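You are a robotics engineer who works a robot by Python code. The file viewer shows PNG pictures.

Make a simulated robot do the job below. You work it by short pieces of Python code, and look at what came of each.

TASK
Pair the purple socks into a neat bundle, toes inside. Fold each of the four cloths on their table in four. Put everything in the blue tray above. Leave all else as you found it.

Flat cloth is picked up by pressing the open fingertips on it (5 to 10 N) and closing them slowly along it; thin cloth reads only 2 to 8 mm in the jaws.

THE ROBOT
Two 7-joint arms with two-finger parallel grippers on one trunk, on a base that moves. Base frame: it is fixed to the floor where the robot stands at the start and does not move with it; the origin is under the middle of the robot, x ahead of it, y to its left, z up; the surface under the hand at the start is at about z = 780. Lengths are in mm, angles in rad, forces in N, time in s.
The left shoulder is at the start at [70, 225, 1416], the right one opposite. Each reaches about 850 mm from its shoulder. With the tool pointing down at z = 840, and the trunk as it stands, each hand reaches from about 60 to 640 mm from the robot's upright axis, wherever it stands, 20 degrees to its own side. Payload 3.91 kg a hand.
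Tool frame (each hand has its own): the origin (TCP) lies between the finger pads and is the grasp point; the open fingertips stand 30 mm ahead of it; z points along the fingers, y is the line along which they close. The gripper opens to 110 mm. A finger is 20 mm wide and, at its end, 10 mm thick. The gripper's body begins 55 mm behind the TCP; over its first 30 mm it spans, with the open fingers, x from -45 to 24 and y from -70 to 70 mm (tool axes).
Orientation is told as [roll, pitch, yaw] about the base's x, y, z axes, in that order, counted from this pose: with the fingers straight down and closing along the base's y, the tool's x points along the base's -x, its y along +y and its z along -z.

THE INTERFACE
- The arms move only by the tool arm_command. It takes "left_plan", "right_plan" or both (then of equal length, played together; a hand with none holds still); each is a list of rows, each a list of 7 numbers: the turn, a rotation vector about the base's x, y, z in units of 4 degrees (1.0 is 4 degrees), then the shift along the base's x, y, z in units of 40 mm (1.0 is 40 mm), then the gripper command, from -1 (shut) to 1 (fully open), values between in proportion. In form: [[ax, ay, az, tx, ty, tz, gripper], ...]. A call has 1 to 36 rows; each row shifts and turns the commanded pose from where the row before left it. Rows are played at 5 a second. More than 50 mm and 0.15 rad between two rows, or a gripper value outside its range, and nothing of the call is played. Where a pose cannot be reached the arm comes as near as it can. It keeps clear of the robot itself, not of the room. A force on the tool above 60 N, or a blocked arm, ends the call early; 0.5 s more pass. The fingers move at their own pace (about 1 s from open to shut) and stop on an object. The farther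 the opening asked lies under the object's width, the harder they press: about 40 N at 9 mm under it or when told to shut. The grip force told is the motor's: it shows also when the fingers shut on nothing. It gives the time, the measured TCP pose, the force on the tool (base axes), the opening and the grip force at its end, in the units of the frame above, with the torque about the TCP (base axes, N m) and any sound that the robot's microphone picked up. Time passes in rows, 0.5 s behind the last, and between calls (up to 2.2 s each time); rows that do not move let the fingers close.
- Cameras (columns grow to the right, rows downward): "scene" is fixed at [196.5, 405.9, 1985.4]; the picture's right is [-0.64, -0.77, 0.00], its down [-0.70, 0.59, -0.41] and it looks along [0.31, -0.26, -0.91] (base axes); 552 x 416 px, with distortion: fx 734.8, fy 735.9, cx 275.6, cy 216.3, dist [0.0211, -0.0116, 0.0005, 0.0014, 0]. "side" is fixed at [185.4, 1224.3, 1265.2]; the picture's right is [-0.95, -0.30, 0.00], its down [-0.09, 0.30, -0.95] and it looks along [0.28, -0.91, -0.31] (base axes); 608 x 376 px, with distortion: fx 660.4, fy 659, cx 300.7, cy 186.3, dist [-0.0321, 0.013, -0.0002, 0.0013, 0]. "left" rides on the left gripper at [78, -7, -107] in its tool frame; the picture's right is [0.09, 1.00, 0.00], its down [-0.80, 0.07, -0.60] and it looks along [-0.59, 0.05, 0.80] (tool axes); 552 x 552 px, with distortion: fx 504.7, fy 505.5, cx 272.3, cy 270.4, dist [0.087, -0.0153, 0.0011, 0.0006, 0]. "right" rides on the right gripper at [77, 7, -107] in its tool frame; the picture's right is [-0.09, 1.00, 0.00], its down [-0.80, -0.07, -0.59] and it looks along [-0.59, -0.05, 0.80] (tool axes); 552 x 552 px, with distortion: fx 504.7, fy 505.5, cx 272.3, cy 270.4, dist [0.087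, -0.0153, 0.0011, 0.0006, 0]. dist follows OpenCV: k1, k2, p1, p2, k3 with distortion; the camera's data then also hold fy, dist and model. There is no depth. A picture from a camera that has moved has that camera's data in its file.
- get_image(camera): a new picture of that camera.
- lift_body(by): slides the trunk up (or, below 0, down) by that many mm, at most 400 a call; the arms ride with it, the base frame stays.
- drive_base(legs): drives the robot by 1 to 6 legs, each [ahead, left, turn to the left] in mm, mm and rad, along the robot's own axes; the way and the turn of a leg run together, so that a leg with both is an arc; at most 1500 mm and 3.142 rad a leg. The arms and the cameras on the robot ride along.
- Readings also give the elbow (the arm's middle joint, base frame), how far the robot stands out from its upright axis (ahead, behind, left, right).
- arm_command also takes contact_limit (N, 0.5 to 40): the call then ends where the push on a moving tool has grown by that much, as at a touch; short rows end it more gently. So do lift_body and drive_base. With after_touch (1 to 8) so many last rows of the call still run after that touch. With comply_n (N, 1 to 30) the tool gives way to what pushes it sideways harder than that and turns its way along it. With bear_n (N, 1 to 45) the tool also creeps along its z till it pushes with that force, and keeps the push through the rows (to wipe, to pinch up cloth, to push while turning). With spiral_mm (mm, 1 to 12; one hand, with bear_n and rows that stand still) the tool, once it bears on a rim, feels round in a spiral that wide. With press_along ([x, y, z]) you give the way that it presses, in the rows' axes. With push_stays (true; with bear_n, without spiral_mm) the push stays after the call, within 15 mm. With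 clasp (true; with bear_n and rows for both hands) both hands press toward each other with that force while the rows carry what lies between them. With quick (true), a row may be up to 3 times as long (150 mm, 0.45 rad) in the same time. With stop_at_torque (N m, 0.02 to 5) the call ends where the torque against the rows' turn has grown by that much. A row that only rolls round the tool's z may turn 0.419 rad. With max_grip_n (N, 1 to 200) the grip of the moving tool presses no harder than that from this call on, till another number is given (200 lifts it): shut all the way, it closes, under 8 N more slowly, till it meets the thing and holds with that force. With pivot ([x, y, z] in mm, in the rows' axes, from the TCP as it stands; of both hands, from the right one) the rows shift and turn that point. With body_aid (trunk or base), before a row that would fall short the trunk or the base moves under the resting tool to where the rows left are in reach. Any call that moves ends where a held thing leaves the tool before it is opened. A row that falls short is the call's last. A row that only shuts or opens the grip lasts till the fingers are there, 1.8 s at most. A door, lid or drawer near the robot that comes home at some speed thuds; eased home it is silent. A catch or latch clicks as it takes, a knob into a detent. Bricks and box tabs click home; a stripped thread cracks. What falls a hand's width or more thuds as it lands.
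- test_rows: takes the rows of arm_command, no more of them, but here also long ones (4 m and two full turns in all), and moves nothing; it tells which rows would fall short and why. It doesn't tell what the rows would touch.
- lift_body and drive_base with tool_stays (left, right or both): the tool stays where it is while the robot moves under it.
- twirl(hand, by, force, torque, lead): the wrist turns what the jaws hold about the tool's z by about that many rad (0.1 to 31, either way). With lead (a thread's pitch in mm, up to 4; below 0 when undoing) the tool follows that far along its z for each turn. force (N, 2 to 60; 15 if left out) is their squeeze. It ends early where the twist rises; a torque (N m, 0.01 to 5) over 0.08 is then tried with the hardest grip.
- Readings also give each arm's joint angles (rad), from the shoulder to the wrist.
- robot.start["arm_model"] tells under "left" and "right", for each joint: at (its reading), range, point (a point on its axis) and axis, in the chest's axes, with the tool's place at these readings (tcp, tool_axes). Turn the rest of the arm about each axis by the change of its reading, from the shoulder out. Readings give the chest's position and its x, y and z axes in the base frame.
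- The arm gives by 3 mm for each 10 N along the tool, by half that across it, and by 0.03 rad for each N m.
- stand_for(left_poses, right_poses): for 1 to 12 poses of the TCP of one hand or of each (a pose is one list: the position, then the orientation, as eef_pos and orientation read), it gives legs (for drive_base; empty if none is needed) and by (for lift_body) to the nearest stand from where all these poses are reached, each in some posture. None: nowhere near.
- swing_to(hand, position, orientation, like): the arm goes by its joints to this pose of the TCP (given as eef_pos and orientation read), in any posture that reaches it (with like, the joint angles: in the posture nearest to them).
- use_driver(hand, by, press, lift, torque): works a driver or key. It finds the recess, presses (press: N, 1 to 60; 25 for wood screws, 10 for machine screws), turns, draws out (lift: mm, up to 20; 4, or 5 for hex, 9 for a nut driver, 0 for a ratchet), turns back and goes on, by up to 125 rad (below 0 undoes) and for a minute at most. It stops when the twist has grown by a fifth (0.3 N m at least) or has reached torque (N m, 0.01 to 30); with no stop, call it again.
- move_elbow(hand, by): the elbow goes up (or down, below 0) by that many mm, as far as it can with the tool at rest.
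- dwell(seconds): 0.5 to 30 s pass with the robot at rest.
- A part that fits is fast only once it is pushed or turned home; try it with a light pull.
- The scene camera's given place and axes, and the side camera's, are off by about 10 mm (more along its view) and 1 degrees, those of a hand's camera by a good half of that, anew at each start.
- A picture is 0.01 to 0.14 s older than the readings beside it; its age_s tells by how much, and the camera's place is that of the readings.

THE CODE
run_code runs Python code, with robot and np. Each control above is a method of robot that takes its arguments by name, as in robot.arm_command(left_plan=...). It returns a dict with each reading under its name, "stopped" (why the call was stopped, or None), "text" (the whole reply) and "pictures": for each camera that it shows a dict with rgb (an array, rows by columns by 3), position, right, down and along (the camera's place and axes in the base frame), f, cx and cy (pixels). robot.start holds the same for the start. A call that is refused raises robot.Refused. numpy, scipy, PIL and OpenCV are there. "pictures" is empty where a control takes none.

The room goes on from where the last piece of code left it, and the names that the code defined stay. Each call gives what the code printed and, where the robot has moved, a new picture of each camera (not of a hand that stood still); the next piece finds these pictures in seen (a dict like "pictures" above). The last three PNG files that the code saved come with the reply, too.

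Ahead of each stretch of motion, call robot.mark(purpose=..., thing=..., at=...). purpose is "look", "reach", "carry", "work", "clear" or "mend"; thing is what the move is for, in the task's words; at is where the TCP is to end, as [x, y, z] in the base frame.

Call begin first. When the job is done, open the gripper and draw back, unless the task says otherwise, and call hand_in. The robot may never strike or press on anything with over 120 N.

Request:
begin()

```text
The code runs in /workdir/runs/start0.
time: 0.0
left_eef_pos: [455.5, 418.5, 952.3]
left_orientation: [0.0, 0.002, 0.0]
left_wrist_force: [0.0, 0.0, 0.0]
left_ft_torque: [0.0, 0.0, 0.0]
left_finger_gap: 110.0
left_finger_force: 0.1
left_joint angles: [0.148, 0.066, 0.483, 1.525, -0.087, -1.684, -0.401]
left_elbow: [131.0, 254.0, 1123.0]
right_eef_pos: [442.0, -36.5, 975.1]
right_orientation: [-0.002, 0.002, 0.0]
right_wrist_force: [0.0, 0.0, 0.0]
right_ft_torque: [0.0, 0.0, 0.0]
right_finger_gap: 110.0
right_finger_force: 0.0
right_joint angles: [0.105, -0.059, -0.452, 1.635, -0.049, -1.754, 0.504]
right_elbow: [119.0, -198.0, 1120.0]
trunk travel left (down, up): [-911.0, 29.0]
robot x, y, heading: [0.8, 1.8, 0.002]
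stands out: [500.0, 260.0, 490.0, 280.0]
chest position: [4.5, 1.7, 1415.5]
chest axes: [[1.0, 0.0, -0.0032], [0.0, 1.0, -0.0012], [0.0032, 0.0012, 1.0]]
at 0 s; pictures: scene, right, left, side
```

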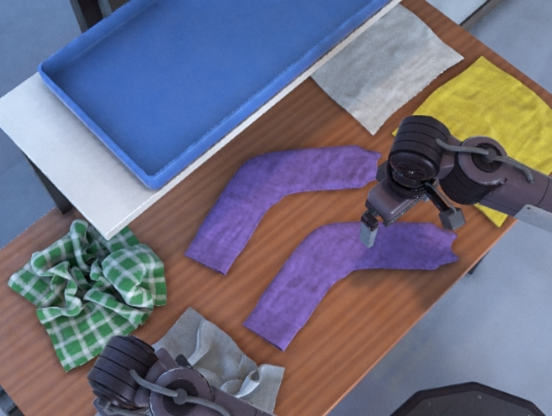

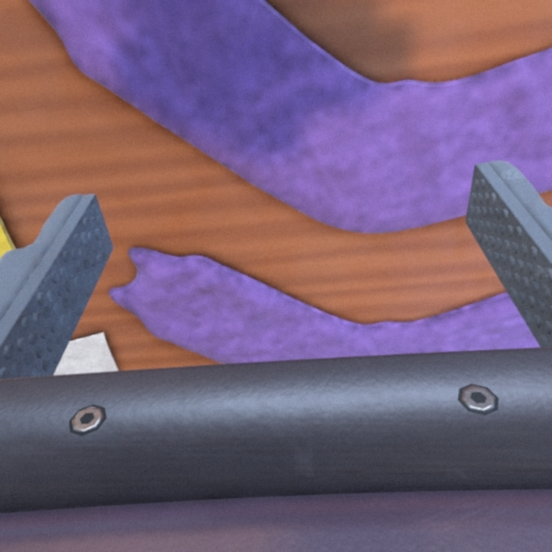

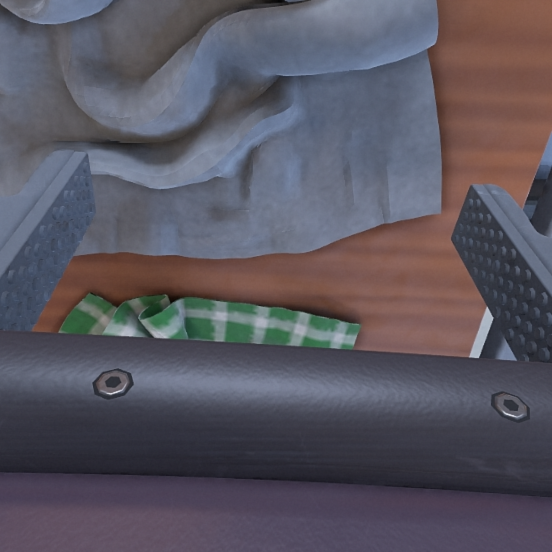

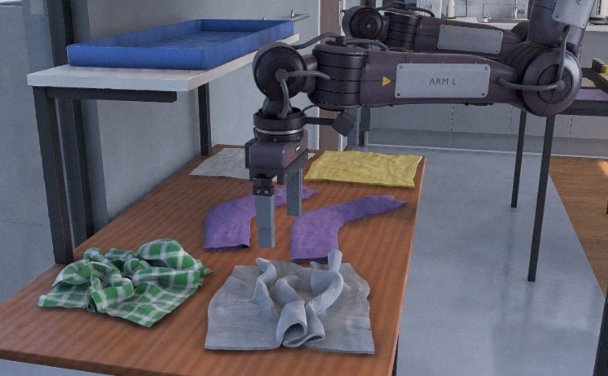

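```python
import numpy as np, cv2
from PIL import Image
print(robot.start.keys())
for k,v in robot.start['pictures'].items():
    print(k,{a:(b if a!='rgb' else b.shape) for a,b in v.items()})
print(robot.start['arm_model'])
print(robot.start['text'])
P=robot.start['pictures']
def up(im,s,name): 
    Image.fromarray(cv2.resize(im,None,fx=s,fy=s,interpolation=cv2.INTER_CUBIC)).save(name)
up(P['scene']['rgb'],2.5,'scene.png'); up(P['side']['rgb'],2.5,'side.png')
```

```text
dict_keys(['stopped', 'text', 'time', 'left_eef_pos', 'left_orientation', 'left_wrist_force', 'left_ft_torque', 'left_finger_gap', 'left_finger_force', 'left_joint angles', 'left_elbow', 'right_eef_pos', 'right_orientation', 'right_wrist_force', 'right_ft_torque', 'right_finger_gap', 'right_finger_force', 'right_joint angles', 'right_elbow', 'trunk travel left (down, up)', 'robot x, y, heading', 'stands out', 'chest position', 'chest axes', 'pictures', 'arm_model'])
scene {'position': array([ 196.5,  405.9, 1985.4]), 'right': array([-0.6406, -0.7679,  0.    ]), 'down': array([-0.7014,  0.5852, -0.4069]), 'along': array([ 0.3124, -0.2607, -0.9135]), 'f': 734.8, 'cx': 275.6, 'cy': 216.3, 'fy': 735.9, 'dist': array([ 0.0211, -0.0116,  0.0005,  0.0014,  0.    ]), 'model': 'radial', 'age_s': 0.052, 'rgb': (416, 552, 3)}
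right {'position': array([ 364.2,  -29.9, 1082.7]), 'right': array([ 8.870e-02,  9.961e-01, -4.000e-04]), 'down': array([ 0.8015, -0.0711,  0.5937]), 'along': array([ 0.5913, -0.0529, -0.8047]), 'f': 504.7, 'cx': 272.3, 'cy': 270.4, 'fy': 505.5, 'dist': array([ 0.087 , -0.0153,  0.0011,  0.0006,  0.    ]), 'model': 'radial', 'age_s': 0.047, 'rgb': (552, 552, 3)}
left {'position': array([ 377.2,  410.5, 1058.1]), 'right': array([-0.0871,  0.9962,  0.    ]), 'down': array([0.8016, 0.0701, 0.5938]), 'along': array([ 0.5915,  0.0517, -0.8047]), 'f': 504.7, 'cx': 272.3, 'cy': 270.4, 'fy': 505.5, 'dist': array([ 0.087 , -0.0153,  0.0011,  0.0006,  0.    ]), 'model': 'radial', 'age_s': 0.015, 'rgb': (552, 552, 3)}
side {'position': array([ 185.4, 1224.3, 1265.2]), 'right': array([-0.955 , -0.2967,  0.    ]), 'down': array([-0.092 ,  0.2963, -0.9506]), 'along': array([ 0.282 , -0.9079, -0.3103]), 'f': 660.4, 'cx': 300.7, 'cy': 186.3, 'fy': 659.0, 'dist': array([-0.0321,  0.013 , -0.0002,  0.0013,  0.    ]), 'model': 'radial', 'age_s': 0.023, 'rgb': (376, 608, 3)}
{'left': {'at': [0.14765, 0.06615, 0.48433, 1.52472, -0.08796, -1.68442, -0.40143], 'range': [[-1.15192, 2.96706], [-0.40143, 2.56563], [-2.56563, 2.56563], [0.03491, 2.51327], [-1.46608, 1.46608], [-2.00713, 2.00713], [-3.00197, 3.00197]], 'point': [[65.5, 153.3, 0.6], [65.5, 223.3, 0.7], [79.0, 229.4, -88.1], [127.9, 252.8, -292.0], [379.9, 386.8, -278.1], [448.4, 415.9, -269.2], [448.7, 416.0, -324.2]], 'axis': [[0.0, -1.0, -0.0012], [0.9886, -0.0002, 0.1503], [-0.1499, -0.0673, 0.9864], [0.4691, -0.8831, 0.011], [-0.1097, -0.0459, 0.9929], [0.3903, -0.9207, 0.0006], [-0.0054, -0.0017, 1.0]], 'slides': [False, False, False, False, False, False, False], 'tcp': [449.4, 416.2, -459.2], 'tool_axes': [[-1.0, 0.0004, -0.0054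], [0.0004, 1.0, 0.0017], [0.0054, 0.0017, -1.0]]}, 'right': {'at': [0.10455, -0.06021, -0.45274, 1.63485, -0.04922, -1.75336, 0.50475], 'range': [[-1.15192, 2.96706], [-0.40143, 2.56563], [-2.56563, 2.56563], [0.03491, 2.51327], [-1.46608, 1.46608], [-2.00713, 2.00713], [-3.00197, 3.00197]], 'point': [[65.5, -156.7, 0.2], [65.5, -226.7, 0.1], [75.2, -221.2, -89.2], [115.5, -199.6, -295.1], [370.3, -74.8, -261.6], [434.8, -39.1, -247.6], [435.1, -39.1, -302.6]], 'axis': [[0.0, -1.0, -0.0012], [-0.9942, 0.0001, -0.1075], [0.1073, 0.0613, -0.9923], [0.4407, -0.8976, -0.0078], [0.1641, 0.0891, -0.9824], [0.4836, -0.8753, 0.0014], [0.0053, 0.0013, -1.0]], 'slides': [False, False, False, False, False, False, False], 'tcp': [435.8, -38.9, -437.6], 'tool_axes': [[-1.0, 0.0001, -0.0053], [0.0001, 1.0, 0.0013], [0.0053, 0.0013, -1.0]]}}
time: 0.0
left_eef_pos: [455.5, 418.5, 952.3]
left_orientation: [0.0, 0.002, 0.0]
left_wrist_force: [0.0, 0.0, 0.0]
left_ft_torque: [0.0, 0.0, 0.0]
left_finger_gap: 110.0
left_finger_force: 0.1
left_joint angles: [0.148, 0.066, 0.483, 1.525, -0.087, -1.684, -0.401]
left_elbow: [131.0, 254.0, 1123.0]
right_eef_pos: [442.0, -36.5, 975.1]
right_orientation: [-0.002, 0.002, 0.0]
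right_wrist_force: [0.0, 0.0, 0.0]
right_ft_torque: [0.0, 0.0, 0.0]
right_finger_gap: 110.0
right_finger_force: 0.0
right_joint angles: [0.105, -0.059, -0.452, 1.635, -0.049, -1.754, 0.504]
right_elbow: [119.0, -198.0, 1120.0]
trunk travel left (down, up): [-911.0, 29.0]
robot x, y, heading: [0.8, 1.8, 0.002]
stands out: [500.0, 260.0, 490.0, 280.0]
chest position: [4.5, 1.7, 1415.5]
chest axes: [[1.0, 0.0, -0.0032], [0.0, 1.0, -0.0012], [0.0032, 0.0012, 1.0]]
at 0 s; pictures: scene.png, side.png
```

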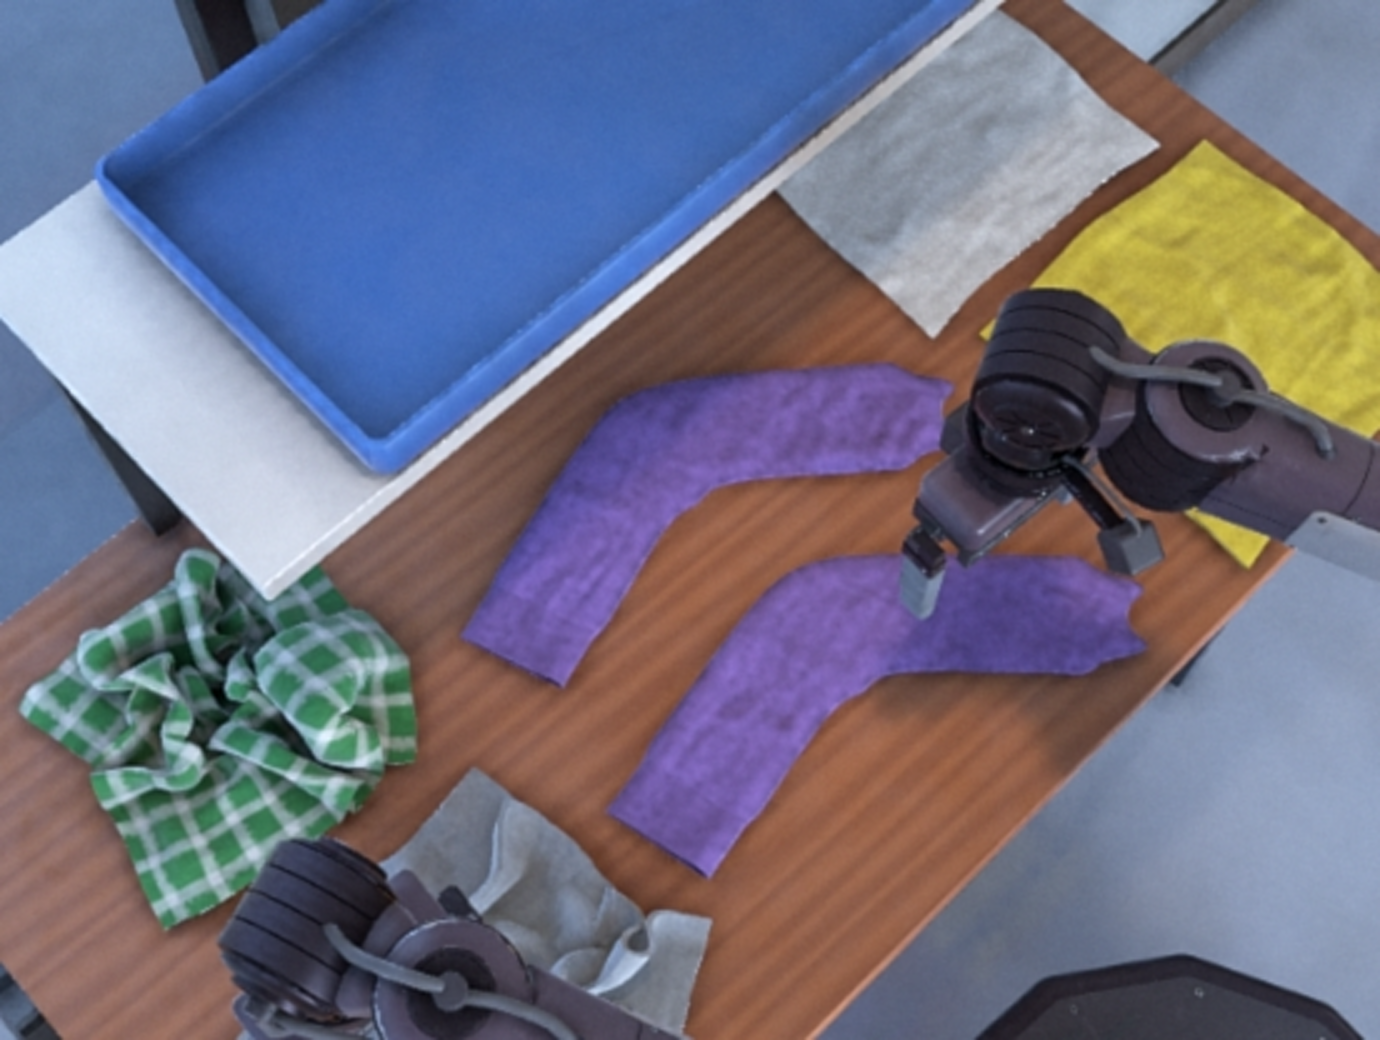

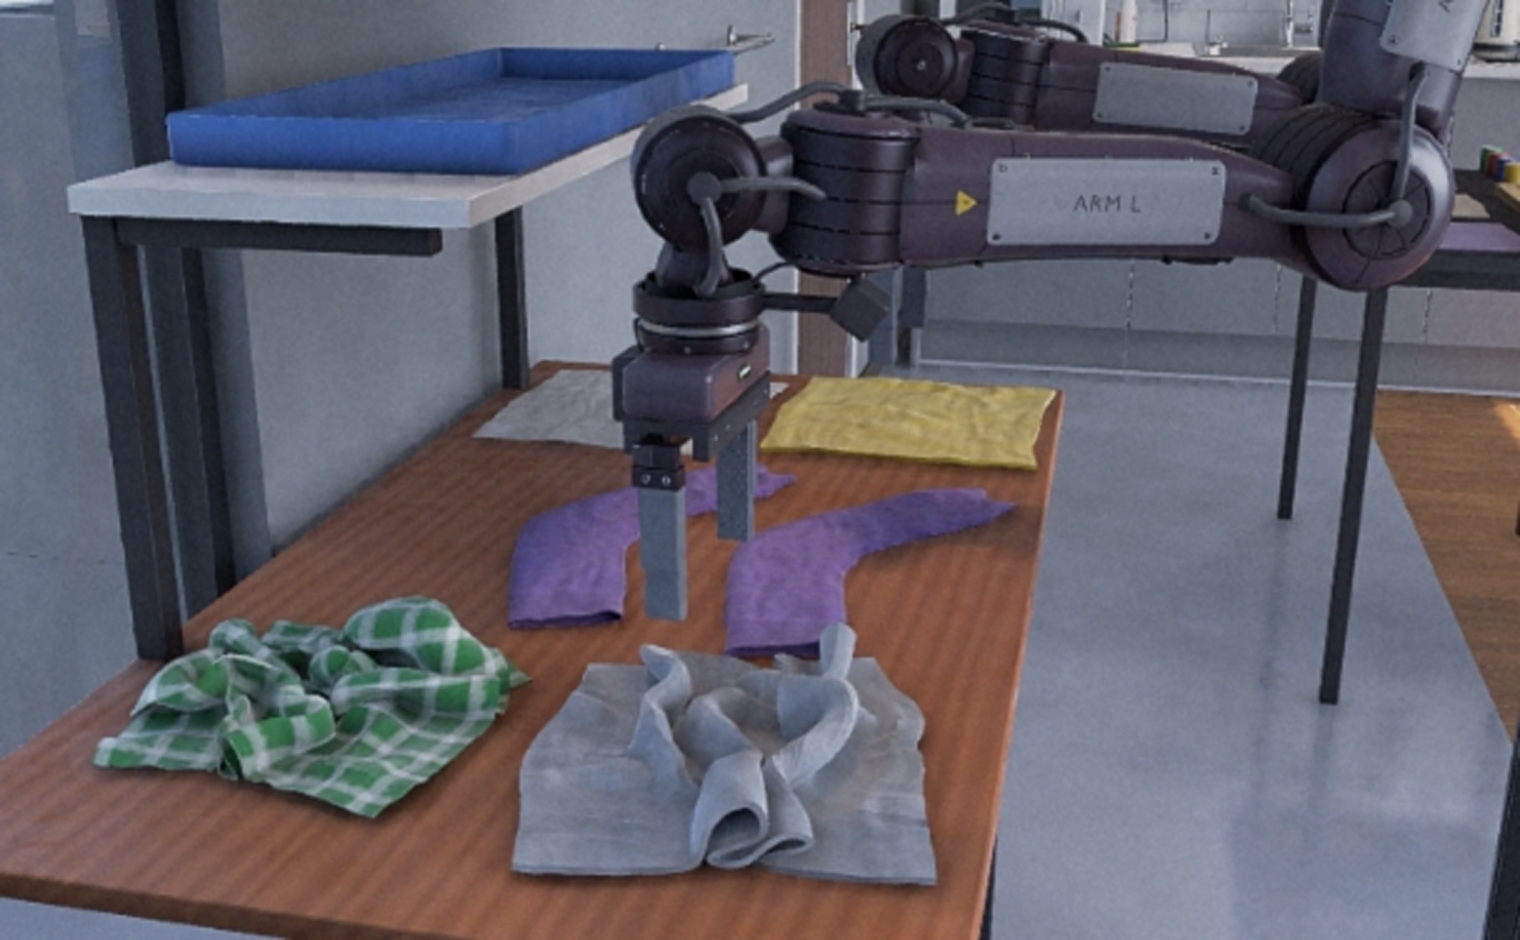

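```python
def camK(c): return np.array([[c['f'],0,c['cx']],[0,c.get('fy',c['f']),c['cy']],[0,0,1.]])
def camR(c): 
    R=np.array([c['right'],c['down'],c['along']],float); U,_,V=np.linalg.svd(R); return U@V
def proj(c,pts):
    pts=np.atleast_2d(np.array(pts,float))
    pc=(pts-c['position'])@camR(c).T
    x=pc[:,0]/pc[:,2]; y=pc[:,1]/pc[:,2]
    k1,k2,p1,p2,k3=c['dist']; r2=x*x+y*y
    r2c=np.minimum(r2,1.5)
    f=1+k1*r2c+k2*r2c*r2c
    xd=x*f+2*p1*x*y+p2*(r2+2*x*x); yd=y*f+p1*(r2+2*y*y)+2*p2*x*y
    uv=np.stack([c['f']*xd+c['cx'],c['fy']*yd+c['cy']],1)
    uv[pc[:,2]<=1]=-1e4
    return uv
def ray(c,uv):
    p=cv2.undistortPoints(np.array(uv,float).reshape(-1,1,2),camK(c),np.array(c['dist'])).reshape(-1,2)
    d=np.c_[p,np.ones(len(p))]@camR(c)
    return d/np.linalg.norm(d,axis=1,keepdims=True)
def bp(c,uv,z=780):
    d=ray(c,uv); t=(z-c['position'][2])/d[:,2]
    return c['position']+d*t[:,None]
def tri(cs,uvs):
    A=np.zeros((3,3));b=np.zeros(3)
    ds=[]
    for c,uv in zip(cs,uvs):
        d=ray(c,[uv])[0]; M=np.eye(3)-np.outer(d,d); A+=M;b+=M@c['position']; ds.append(M)
    p=np.linalg.solve(A,b)
    return p,[np.linalg.norm(M@(p-c['position'])) for M,c in zip(ds,cs)]
def ortho(c,xr=(200,950),yr=(-650,750),z=780,s=1.0,name=None,grid=50,marks=()):
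    # image: up = +x, left = +y
    H=int((xr[1]-xr[0])*s);W=int((yr[1]-yr[0])*s)
    X=xr[1]-np.arange(H)/s; Y=yr[1]-np.arange(W)/s
    XX,YY=np.meshgrid(X,Y,indexing='ij')
    uv=proj(c,np.c_[XX.ravel(),YY.ravel(),np.full(XX.size,z)]).astype(np.float32)
    im=cv2.remap(c['rgb'],uv[:,0].reshape(H,W),uv[:,1].reshape(H,W),cv2.INTER_CUBIC)
    raw=im.copy()
    if grid:
        ov=im.copy()
        for x in range(int(np.ceil(xr[0]/grid))*grid,xr[1]+1,grid):
            r=int((xr[1]-x)*s); cv2.line(ov,(0,r),(W,r),(255,255,255),1)
        for y in range(int(np.ceil(yr[0]/grid))*grid,yr[1]+1,grid):
            r=int((yr[1]-y)*s); cv2.line(ov,(r,0),(r,H),(255,255,255),1)
        im=cv2.addWeighted(ov,0.25,im,0.75,0)
        for x in range(int(np.ceil(xr[0]/grid))*grid,xr[1]+1,grid):
            r=int((xr[1]-x)*s); cv2.putText(im,str(x),(2,r-2),0,0.42,(255,255,0),1)
        for y in range(int(np.ceil(yr[0]/grid))*grid,yr[1]+1,grid):
            r=int((yr[1]-y)*s); cv2.putText(im,str(y),(r+2,12),0,0.42,(255,255,0),1)
    for m in marks:
        cv2.drawMarker(im,(int((yr[1]-m[1])*s),int((xr[1]-m[0])*s)),(255,0,0),cv2.MARKER_CROSS,10,1)
    if name: Image.fromarray(im).save(name)
    return raw
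ortho(P['scene'],name='o1.png',s=1.1); ortho(P['side'],name='o2.png',s=1.1)
sc,sd=P['scene'],P['side']
def q(u,v,s=2.5): return ((u+0.5)/s-0.5,(v+0.5)/s-0.5)
for n,a,b in [('shelf corner',q(270,592),q(469,198)),('shelf back',q(0,250),q(68,187)),('tray front',q(381,462),q(513,125)),('tray back',q(100,168),q(169,115)),
  ('sock1 cuff far',q(462,637),q(507,627)),('sock1 cuff near',q(563,688),q(622,620)),('green c',q(166,929),q(374,817)),('green c2',q(20,712),q(94,764)),('toe2',q(1147,652),q(1016,507)),('yellow',q(1252,567),q(1036,468)),('yellow2',q(1205,140),q(810,377)),('gray',q(475,768),q(589,663)),('gray',q(711,918),q(874,658))]:
    print(n,tri([sc,sd],[a,b]),bp(sc,[a]).round(),bp(sd,[b]).round())
```

```text
shelf corner (array([ 623.0771669 ,  344.08867104, 1111.11696761]), [np.float64(10.650157659483451), np.float64(10.650157659483042)]) [[770. 316. 780.]] [[ 1630. -1609.   780.]]
shelf back (array([ 902.76813178,  344.8844727 , 1102.97363231]), [np.float64(15.082257810777683), np.float64(15.082257810777698)]) [[1139.  313.  780.]] [[ 2471. -1514.   780.]]
tray front (array([ 631.0428527 ,  261.96883787, 1144.393864  ]), [np.float64(11.24650834109912), np.float64(11.246508341099196)]) [[803. 195. 780.]] [[ 2079. -2761.   780.]]
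tray back (array([ 876.86211871,  275.41287598, 1144.02444248]), [np.float64(10.733313460603789), np.float64(10.733313460603792)]) [[1154.  213.  780.]] [[ 3115. -2730.   780.]]
sock1 cuff far (array([664.72743763, 235.63876824, 786.05613395]), [np.float64(11.866195081388657), np.float64(11.866195081388717)]) [[655. 232. 780.]] [[685. 219. 780.]]
sock1 cuff near (array([588.70217206, 204.66691142, 788.94248972]), [np.float64(11.596114241700157), np.float64(11.596114241700107)]) [[580. 201. 780.]] [[610. 182. 780.]]
green c (array([621.63351662, 506.08963231, 789.22518532]), [np.float64(9.13979617312116), np.float64(9.139796173121361)]) [[616. 504. 780.]] [[641. 491. 780.]]
green c2 (array([811.60839021, 502.25815984, 788.79714641]), [np.float64(9.961797263126885), np.float64(9.961797263126952)]) [[806. 498. 780.]] [[837. 486. 780.]]
toe2 (array([ 352.34332377, -123.4542005 ,  790.35850514]), [np.float64(13.974273238572628), np.float64(13.974273238572437)]) [[ 340. -129.  780.]] [[ 371. -154.  780.]]
yellow (array([ 349.49347021, -223.92689561,  794.68556135]), [np.float64(13.972434995901928), np.float64(13.972434995902045)]) [[ 337. -233.  780.]] [[ 369. -270.  780.]]
yellow2 (array([ 626.01183171, -461.19732233,  796.57920348]), [np.float64(16.882219466390943), np.float64(16.882219466391174)]) [[ 614. -475.  780.]] [[ 661. -528.  780.]]
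gray (array([580.61077908, 286.16527033, 792.19710459]), [np.float64(11.278127657418038), np.float64(11.27812765741805)]) [[573. 282. 780.]] [[604. 259. 780.]]
gray (array([399.14483494, 228.41119699, 796.44289741]), [np.float64(9.755807496926172), np.float64(9.755807496926058)]) [[392. 225. 780.]] [[417. 192. 780.]]
at 0 s; pictures: o1.png, o2.png
```

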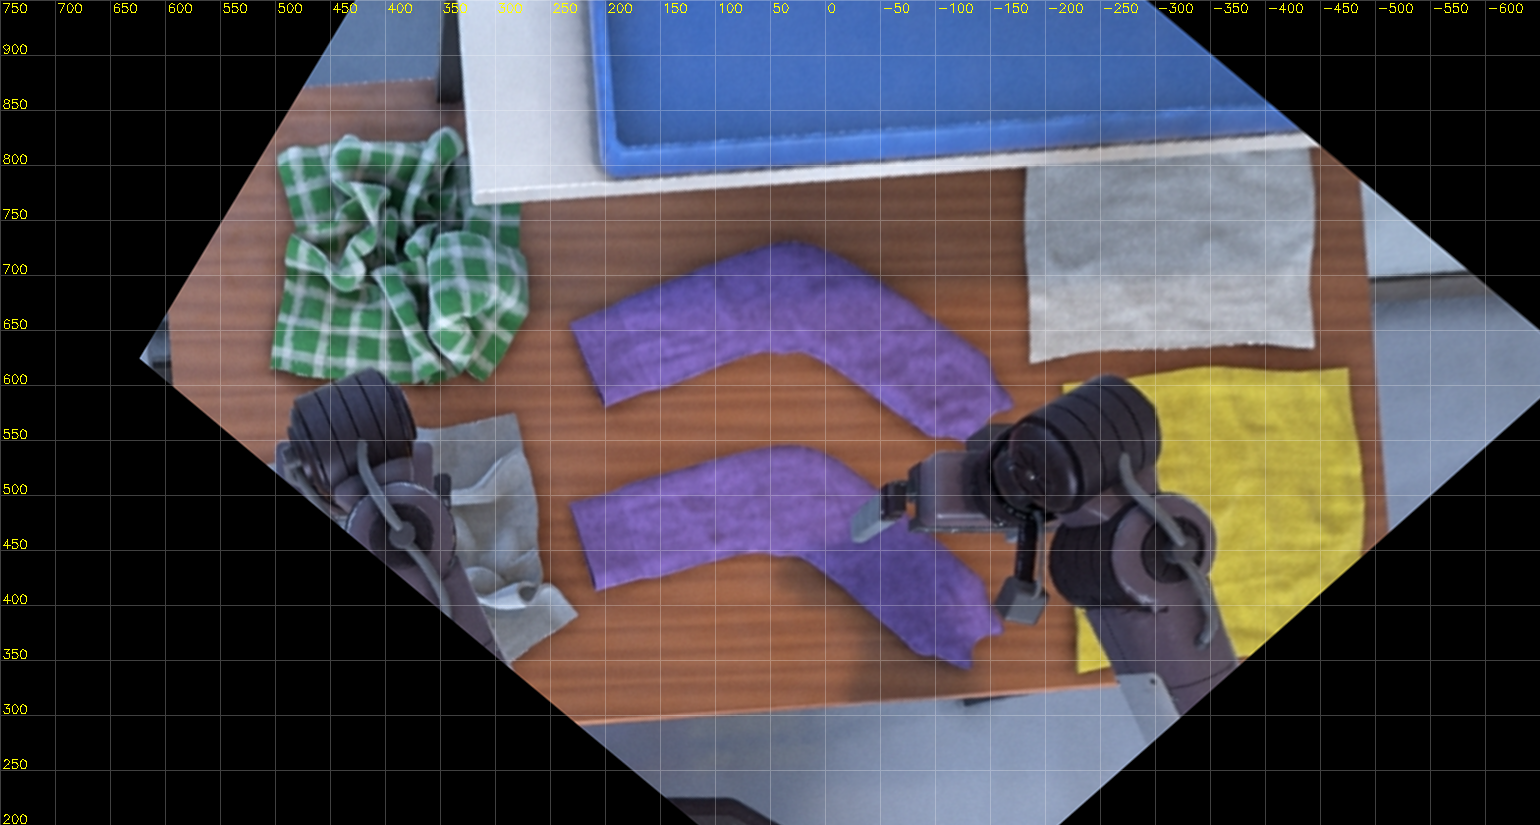

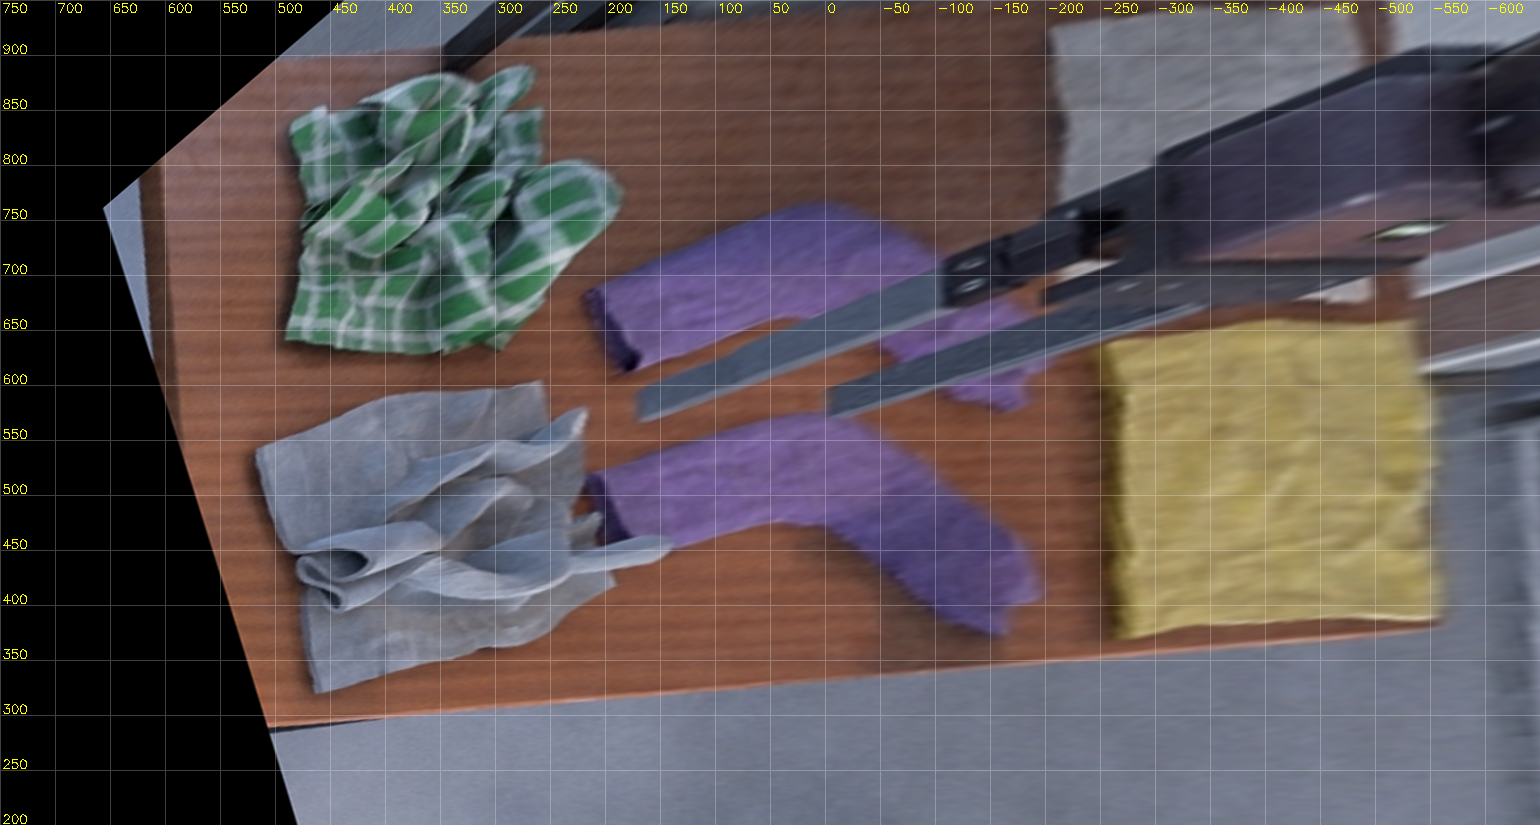

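```python
ortho(P['right'],xr=(300,750),yr=(-300,250),name='o1.png',s=2); ortho(P['left'],xr=(300,750),yr=(200,700),name='o2.png',s=2)
a=cv2.resize(P['scene']['rgb'][190:270,340:420],None,fx=8,fy=8,interpolation=cv2.INTER_CUBIC)
b=cv2.resize(P['side']['rgb'][180:260,240:320],None,fx=8,fy=8,interpolation=cv2.INTER_CUBIC)
Image.fromarray(np.hstack([a,b])).save('c.png')
def fingerpts(pos):
    return np.array([[pos[0]+dx,pos[1]+dy,pos[2]-30] for dy in (55,65,-55,-65) for dx in (10,-10)])
print(proj(sc,fingerpts(robot.start['right_eef_pos'])))
print(proj(sd,fingerpts(robot.start['left_eef_pos'])))
print(proj(P['right'],fingerpts(robot.start['right_eef_pos'])))
print(proj(P['left'],fingerpts(robot.start['left_eef_pos'])))
```

```text
[[362.57242384 227.61628694]
 [371.44553496 236.86653287]
 [357.76561091 231.45981398]
 [366.6315695  240.75301588]
 [414.07881308 186.45636708]
 [423.02277485 195.25425644]
 [418.64114319 182.81262803]
 [427.59086819 191.5711382 ]]
[[266.63457057 245.34650079]
 [281.04454745 247.14669301]
 [263.99457317 248.24291304]
 [278.53934289 250.08195825]
 [292.42092975 217.05606285]
 [305.49324672 218.49979746]
 [294.50464589 214.77003548]
 [307.46721086 216.18678075]]
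[[451.046198   223.33795337]
 [459.86778229 163.94968571]
 [484.38282799 220.72759137]
 [496.12659804 160.6229868 ]
 [108.12337166 249.14510726]
 [ 89.04565917 194.22866954]
 [ 77.54951838 251.350915  ]
 [ 55.9628527  196.59007419]]
[[442.71054647 253.61938859]
 [462.37186639 198.57111448]
 [473.63522073 255.80842922]
 [495.86723839 200.89713478]
 [ 97.6581141  228.27684509]
 [ 89.06826903 168.99009075]
 [ 64.26955146 225.73587796]
 [ 52.74847284 165.75507443]]
at 0 s; pictures: o1.png, o2.png, c.png
```

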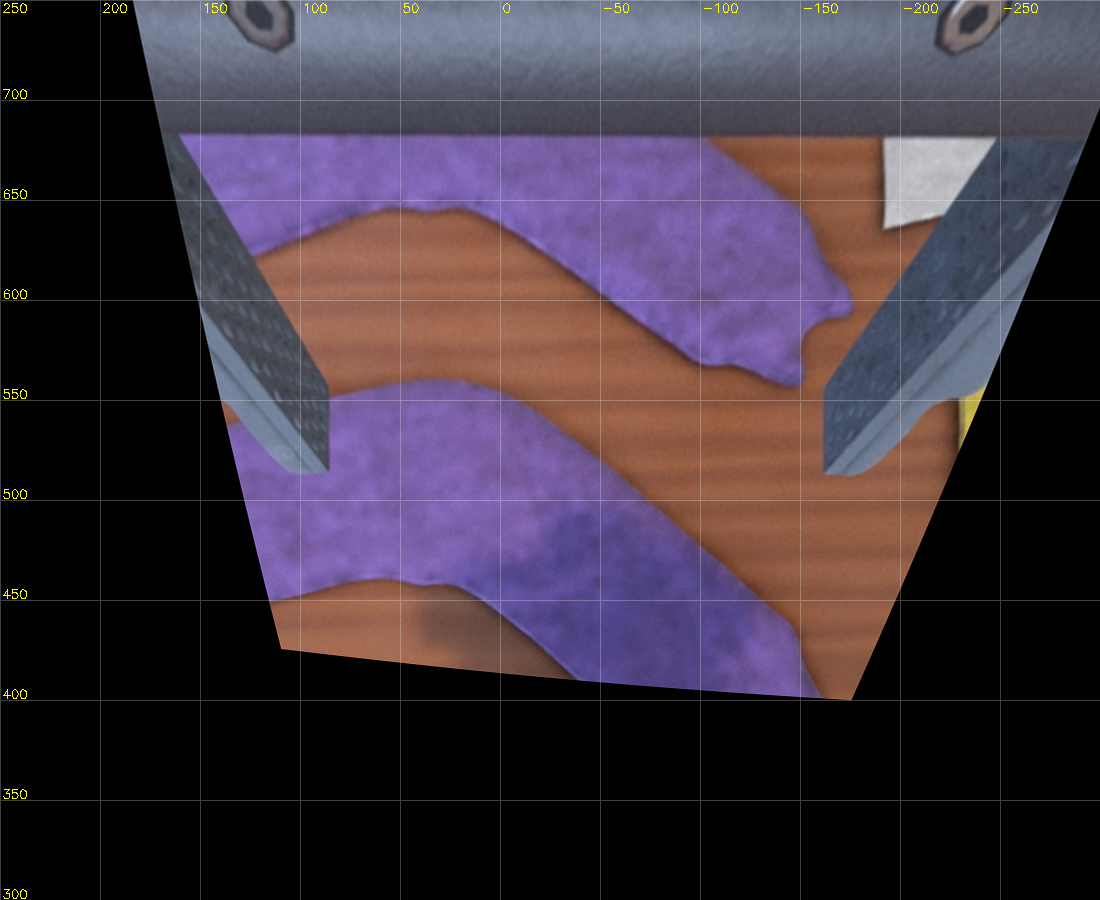

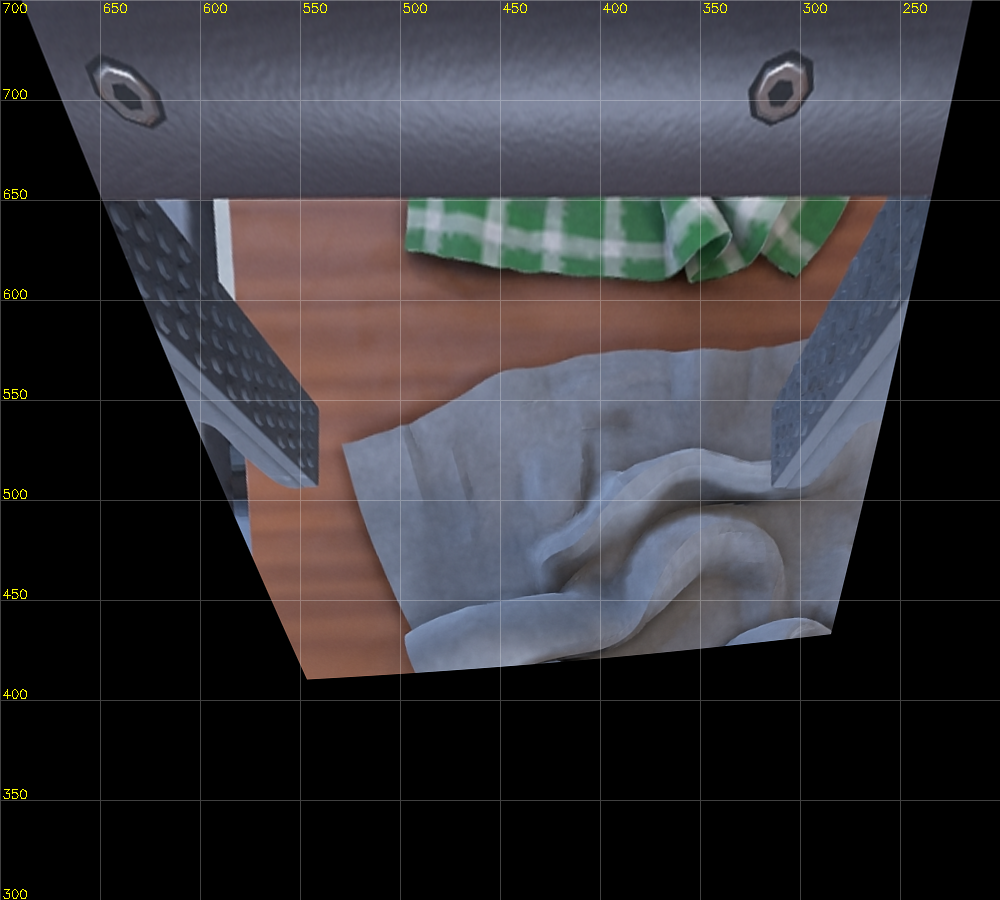

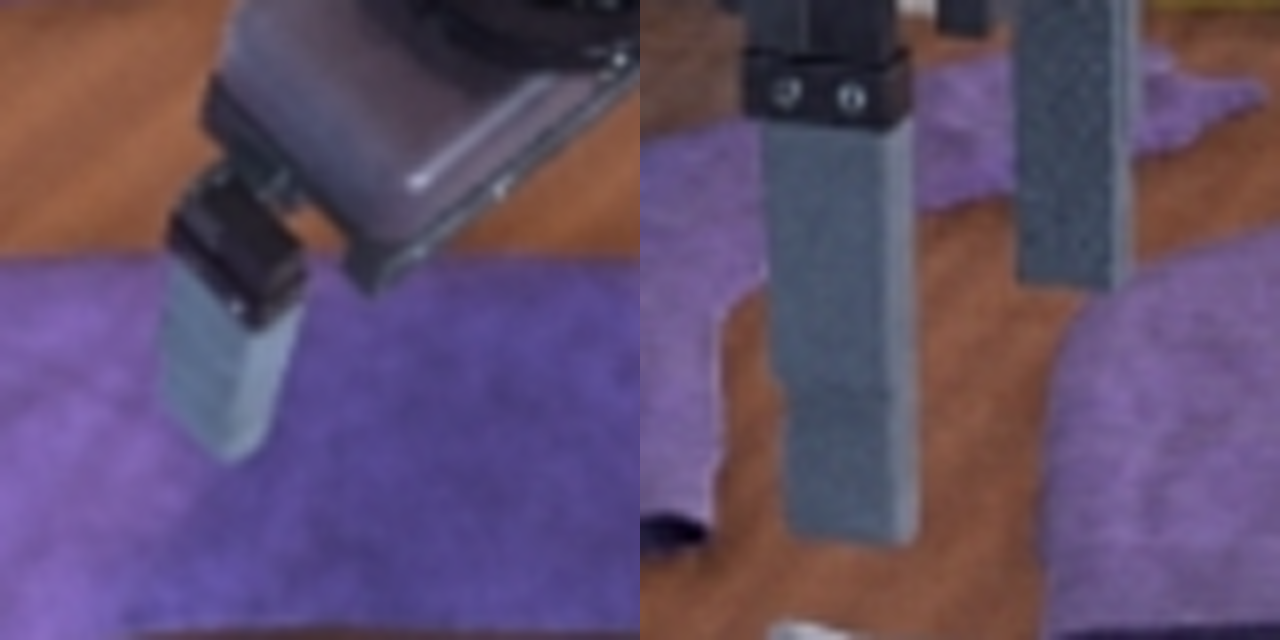

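```python
from scipy.spatial.transform import Rotation as Rot
from scipy.optimize import least_squares
def crop(im,cx,cy,r=20,s=8):
    M=np.array([[s,0,-(cx-r)*s],[0,s,-(cy-r)*s]],float)
    o=cv2.warpAffine(im,M,(2*r*s,2*r*s),flags=cv2.INTER_CUBIC)
    cv2.drawMarker(o,(r*s,r*s),(255,0,0),cv2.MARKER_CROSS,14,1); return o
def sheet(items,name,n=6,r=15,s=8):
    t=[]
    for im,(u,v) in items:
        o=crop(im,u,v,r,s); cv2.putText(o,'%.0f,%.0f'%(u,v),(3,14),0,0.5,(255,255,0),1); t.append(o)
    while len(t)%n: t.append(np.zeros_like(t[0]))
    Image.fromarray(np.vstack([np.hstack(t[i:i+n]) for i in range(0,len(t),n)])).save(name)
R_,L_=P['right'],P['left']
obs={ # name: {cam:uv}
 'toeA1':{'right':(110,293),'scene':q(952,383),'side':q(795,481)},
 'white':{'right':(105,332),'scene':q(933,338)},
 'green1':{'left':(361,324),'scene':q(166,929),'side':q(374,817)},
 'grayA':{'left':(441,212),'side':q(513,870)},
 'green3':{'left':(90,292),'scene':q(416,762),'side':q(531,680)},
 'cuffA1':{'scene':q(462,637),'side':q(507,627)},
 'cuffA2':{'scene':q(563,688),'side':q(622,620)},
 'cuffB1':{'scene':q(609,812),'side':q(725,655)},
 'green2':{'scene':q(20,712),'side':q(94,764)},
 'toeB':{'scene':q(1147,652),'side':q(1016,507)},
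 'yel1':{'scene':q(1252,567),'side':q(1036,468)},
 'yel2':{'scene':q(1205,140),'side':q(810,377)},
 'yel3':{'scene':q(980,334),'side':q(761,449)},
 'gray2':{'scene':q(475,768),'side':q(589,663)},
 'gray3':{'scene':q(711,918),'side':q(874,658)},
 'shelf':{'scene':q(270,585),'side':q(469,198)},
}
items=[(P[c]['rgb'],uv) for n,o in obs.items() for c,uv in o.items()]
items+=[(R_['rgb'],uv) for uv in [(94,194),(112,250),(475,164),(466,223)]]+[(L_['rgb'],uv) for uv in [(88,152),(95,212),(471,185),(451,238)]]
sheet(items,'c.png',n=7,r=14,s=8)
```

```text
at 0 s; pictures: c.png
```

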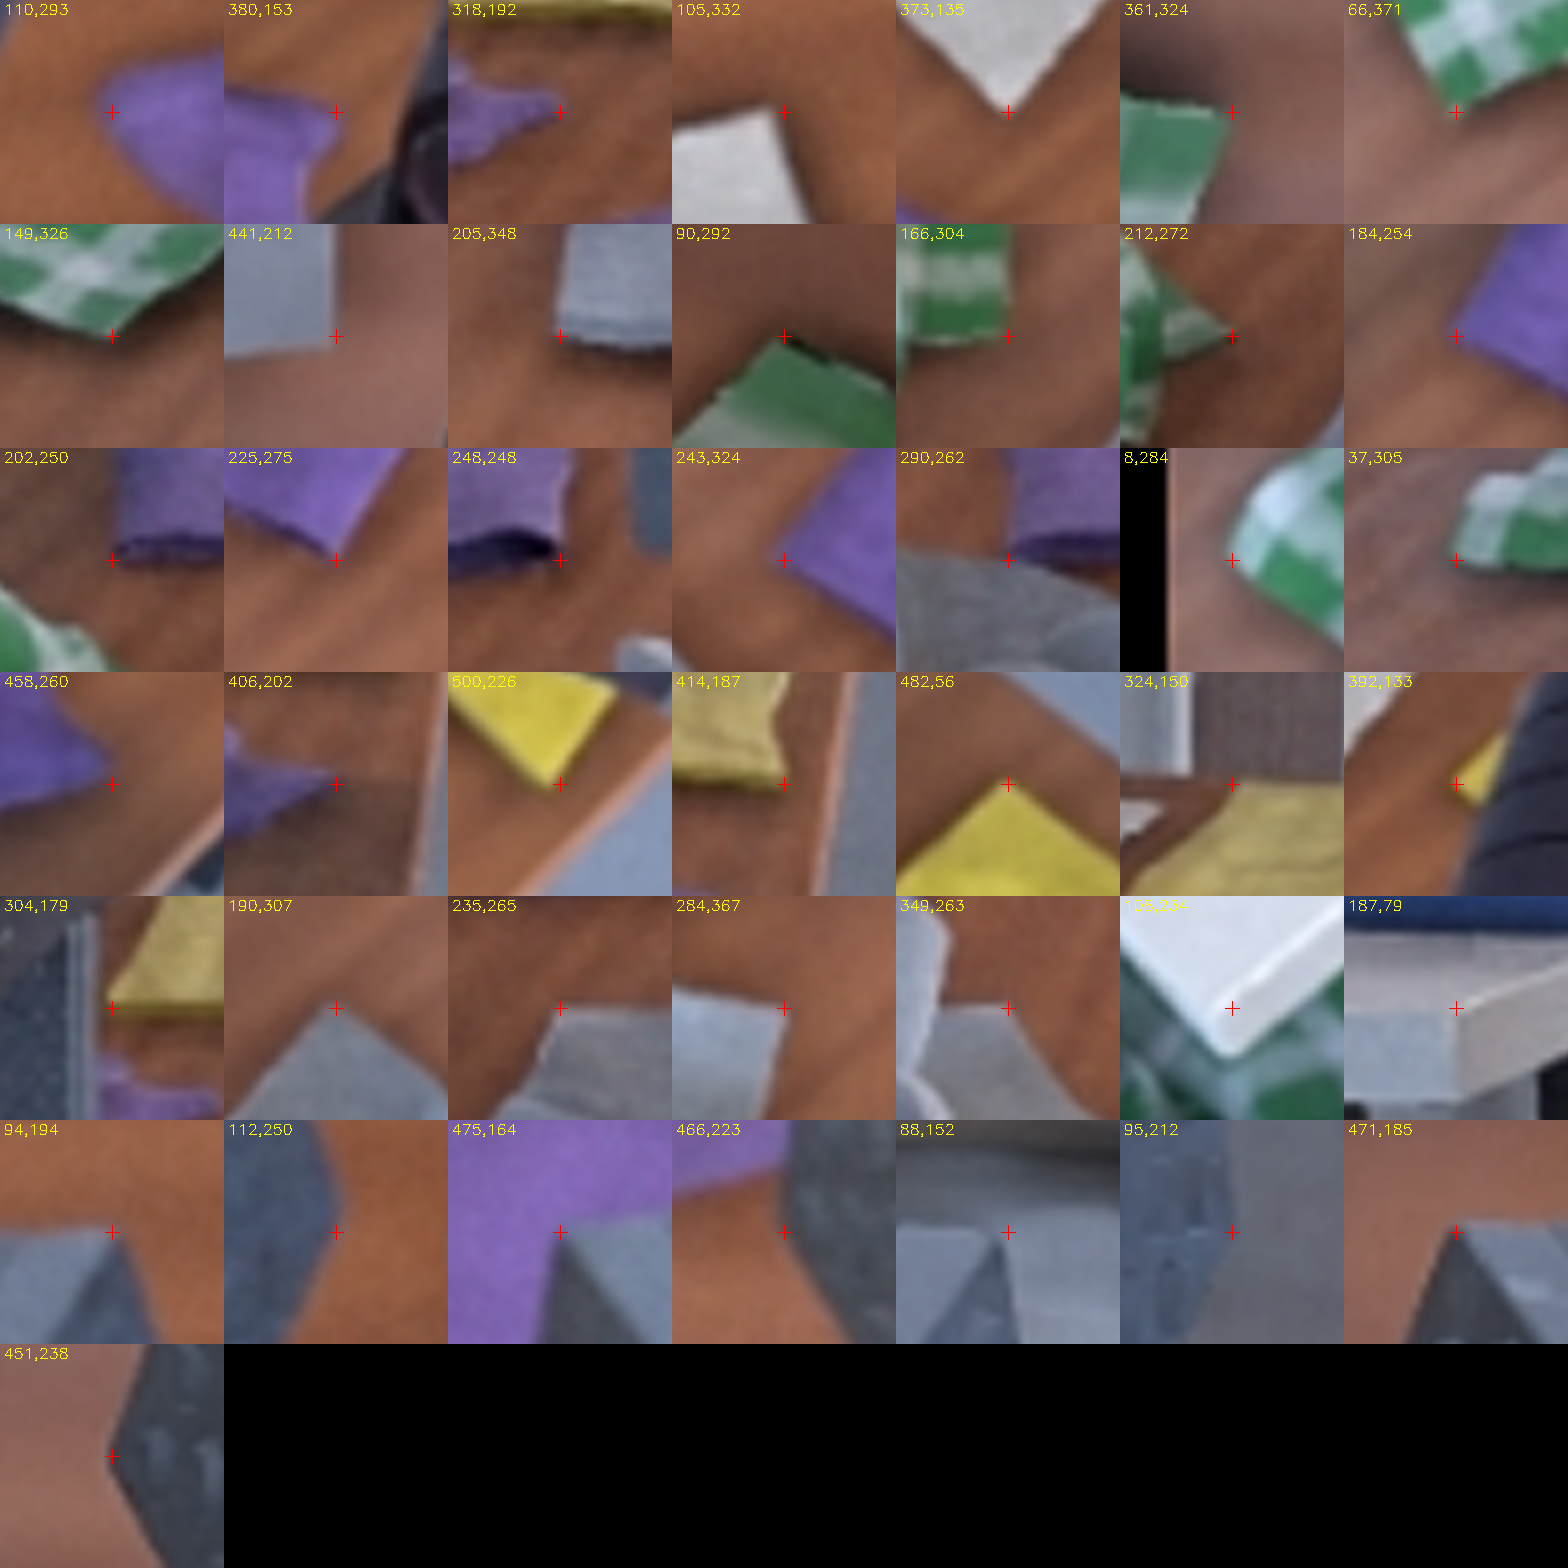

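```python
obs['toeA1']['right']=(108.5,292); obs['white']['right']=(103.5,331.5); obs['green1']['left']=(360.5,324); obs['grayA']['left']=(441,213); obs['shelf']['scene']=(105.7,234.5)
def corr(c,d):
    c2=dict(c); R=camR(c)
    c2['position']=np.array(c['position'])+R.T@d[:3]
    R2=Rot.from_rotvec(d[3:]).as_matrix()@R
    c2['right'],c2['down'],c2['along']=R2
    return c2
rp=np.array(robot.start['right_eef_pos']);lp=np.array(robot.start['left_eef_pos'])
known=[(R_,'right',rp+[-10,-55,-30],(94.5,193.5)),(R_,'right',rp+[10,-55,-30],(112.5,248.5)),(R_,'right',rp+[-10,55,-30],(474.5,163.5)),(R_,'right',rp+[10,55,-30],(465.5,221.5)),
 (L_,'left',lp+[-10,-55,-30],(87,152)),(L_,'left',lp+[10,-55,-30],(95.5,211)),(L_,'left',lp+[-10,55,-30],(471,184)),(L_,'left',lp+[10,55,-30],(451,239)),
 (sc,'scene',rp+[-10,63,-30],(340+228/8-.5,190+466/8-.5)),(sc,'scene',rp+[10,63,-30],(340+165/8-.5,190+412/8-.5)),
 (sd,'side',lp+[10,63,-30],(240+(788-640)/8-.5,180+536/8-.5)),(sd,'side',lp+[-10,63,-30],(240+(897-640)/8-.5,180+548/8-.5)),
 (sd,'side',lp+[10,-55,-30],(240+(1018-640)/8-.5,180+283/8-.5)),(sd,'side',lp+[-10,-55,-30],(240+(1114-640)/8-.5,180+293/8-.5))]
names=['scene','side','left','right']; pn=list(obs)
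allobs=[(n,c,P[c],uv) for n in pn for c,uv in obs[n].items()]
zpri={n:(784,3) for n in pn}; zpri['shelf']=(1100,100)
def calibrate():
    global CD,PT
    pn=list(zpri)
    p0=[]
    for n in pn:
        o=[a for a in allobs if a[0]==n]; p0.append(tri([a[2] for a in o],[a[3] for a in o])[0])
    def res(x):
        D={n:x[6*i:6*i+6] for i,n in enumerate(names)}; pts=dict(zip(pn,x[24:].reshape(-1,3)))
        r=[]
        for n in names:
            sp,sr=(8,0.012) if n in('scene','side') else (4,0.008)
            r+=list(D[n][:3]/sp)+list(D[n][3:]/sr)
        for c,n,p,uv in known: r+=list((proj(corr(c,D[n]),p)[0]-uv)/(1.5 if n in('left','right') else 0.8))
        for n,cn,c,uv in allobs: r+=list((proj(corr(c,D[cn]),pts[n])[0]-uv)/(1.5 if cn in('left','right') else 0.7))
        for n in pn: r.append((pts[n][2]-zpri[n][0])/zpri[n][1])
        return np.array(r)
    s=least_squares(res,np.r_[np.zeros(24),np.ravel(p0)],loss='soft_l1',x_scale=np.r_[np.tile([1,1,1,.002,.002,.002],4),np.ones(3*len(pn))])
    CD={n:s.x[6*i:6*i+6] for i,n in enumerate(names)}; PT=dict(zip(pn,s.x[24:].reshape(-1,3)))
    print('rms',np.sqrt(np.mean(s.fun**2)),'max',np.abs(s.fun).max())
    for n in names: print(n,CD[n][:3].round(1),np.degrees(CD[n][3:]).round(2))
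calibrate()
for n in PT: print(n,PT[n].round(1))
def C(n,pics=None): return corr((pics or P)[n],CD[n])
ortho(C('scene'),name='o1.png',s=1.2,z=783,yr=(-600,650),xr=(250,1000)); ortho(C('side'),name='o2.png',s=1.2,z=783,yr=(-600,650),xr=(250,1000))
ortho(C('scene'),name='o3.png',s=1.2,z=1140,yr=(-600,650),xr=(500,1000))
```

```text
rms 1.7835153802599257 max 18.621001876081372
scene [ 5.4 -4.2  2. ] [-0.46  0.35 -0.04]
side [ 0.6 -0.8  2.8] [ 0.22 -0.54 -0.2 ]
left [-0.7  3.9  4. ] [0.07 0.05 0.23]
right [-1.5 -0.6  3.5] [0.14 0.42 0.08]
toeA1 [ 596.2 -180.1  779.5]
white [ 633.3 -193.8  783.2]
green1 [627.1 496.1 784. ]
grayA [528.6 525.7 785.7]
green3 [615.2 303.7 782.8]
cuffA1 [669.  224.6 781.5]
cuffA2 [592.5 193.5 783.4]
cuffB1 [504.  224.1 781.2]
green2 [818.4 491.8 784.9]
toeB [ 353.  -136.2  782.3]
yel1 [ 350.1 -238.5  785. ]
yel2 [ 628.3 -480.7  786.2]
yel3 [ 612.1 -223.2  784.7]
gray2 [584.9 275.2 786.2]
gray3 [402.2 217.7 788.9]
shelf [ 627.4  333.6 1110. ]
at 0 s; pictures: o1.png, o2.png, o3.png
```

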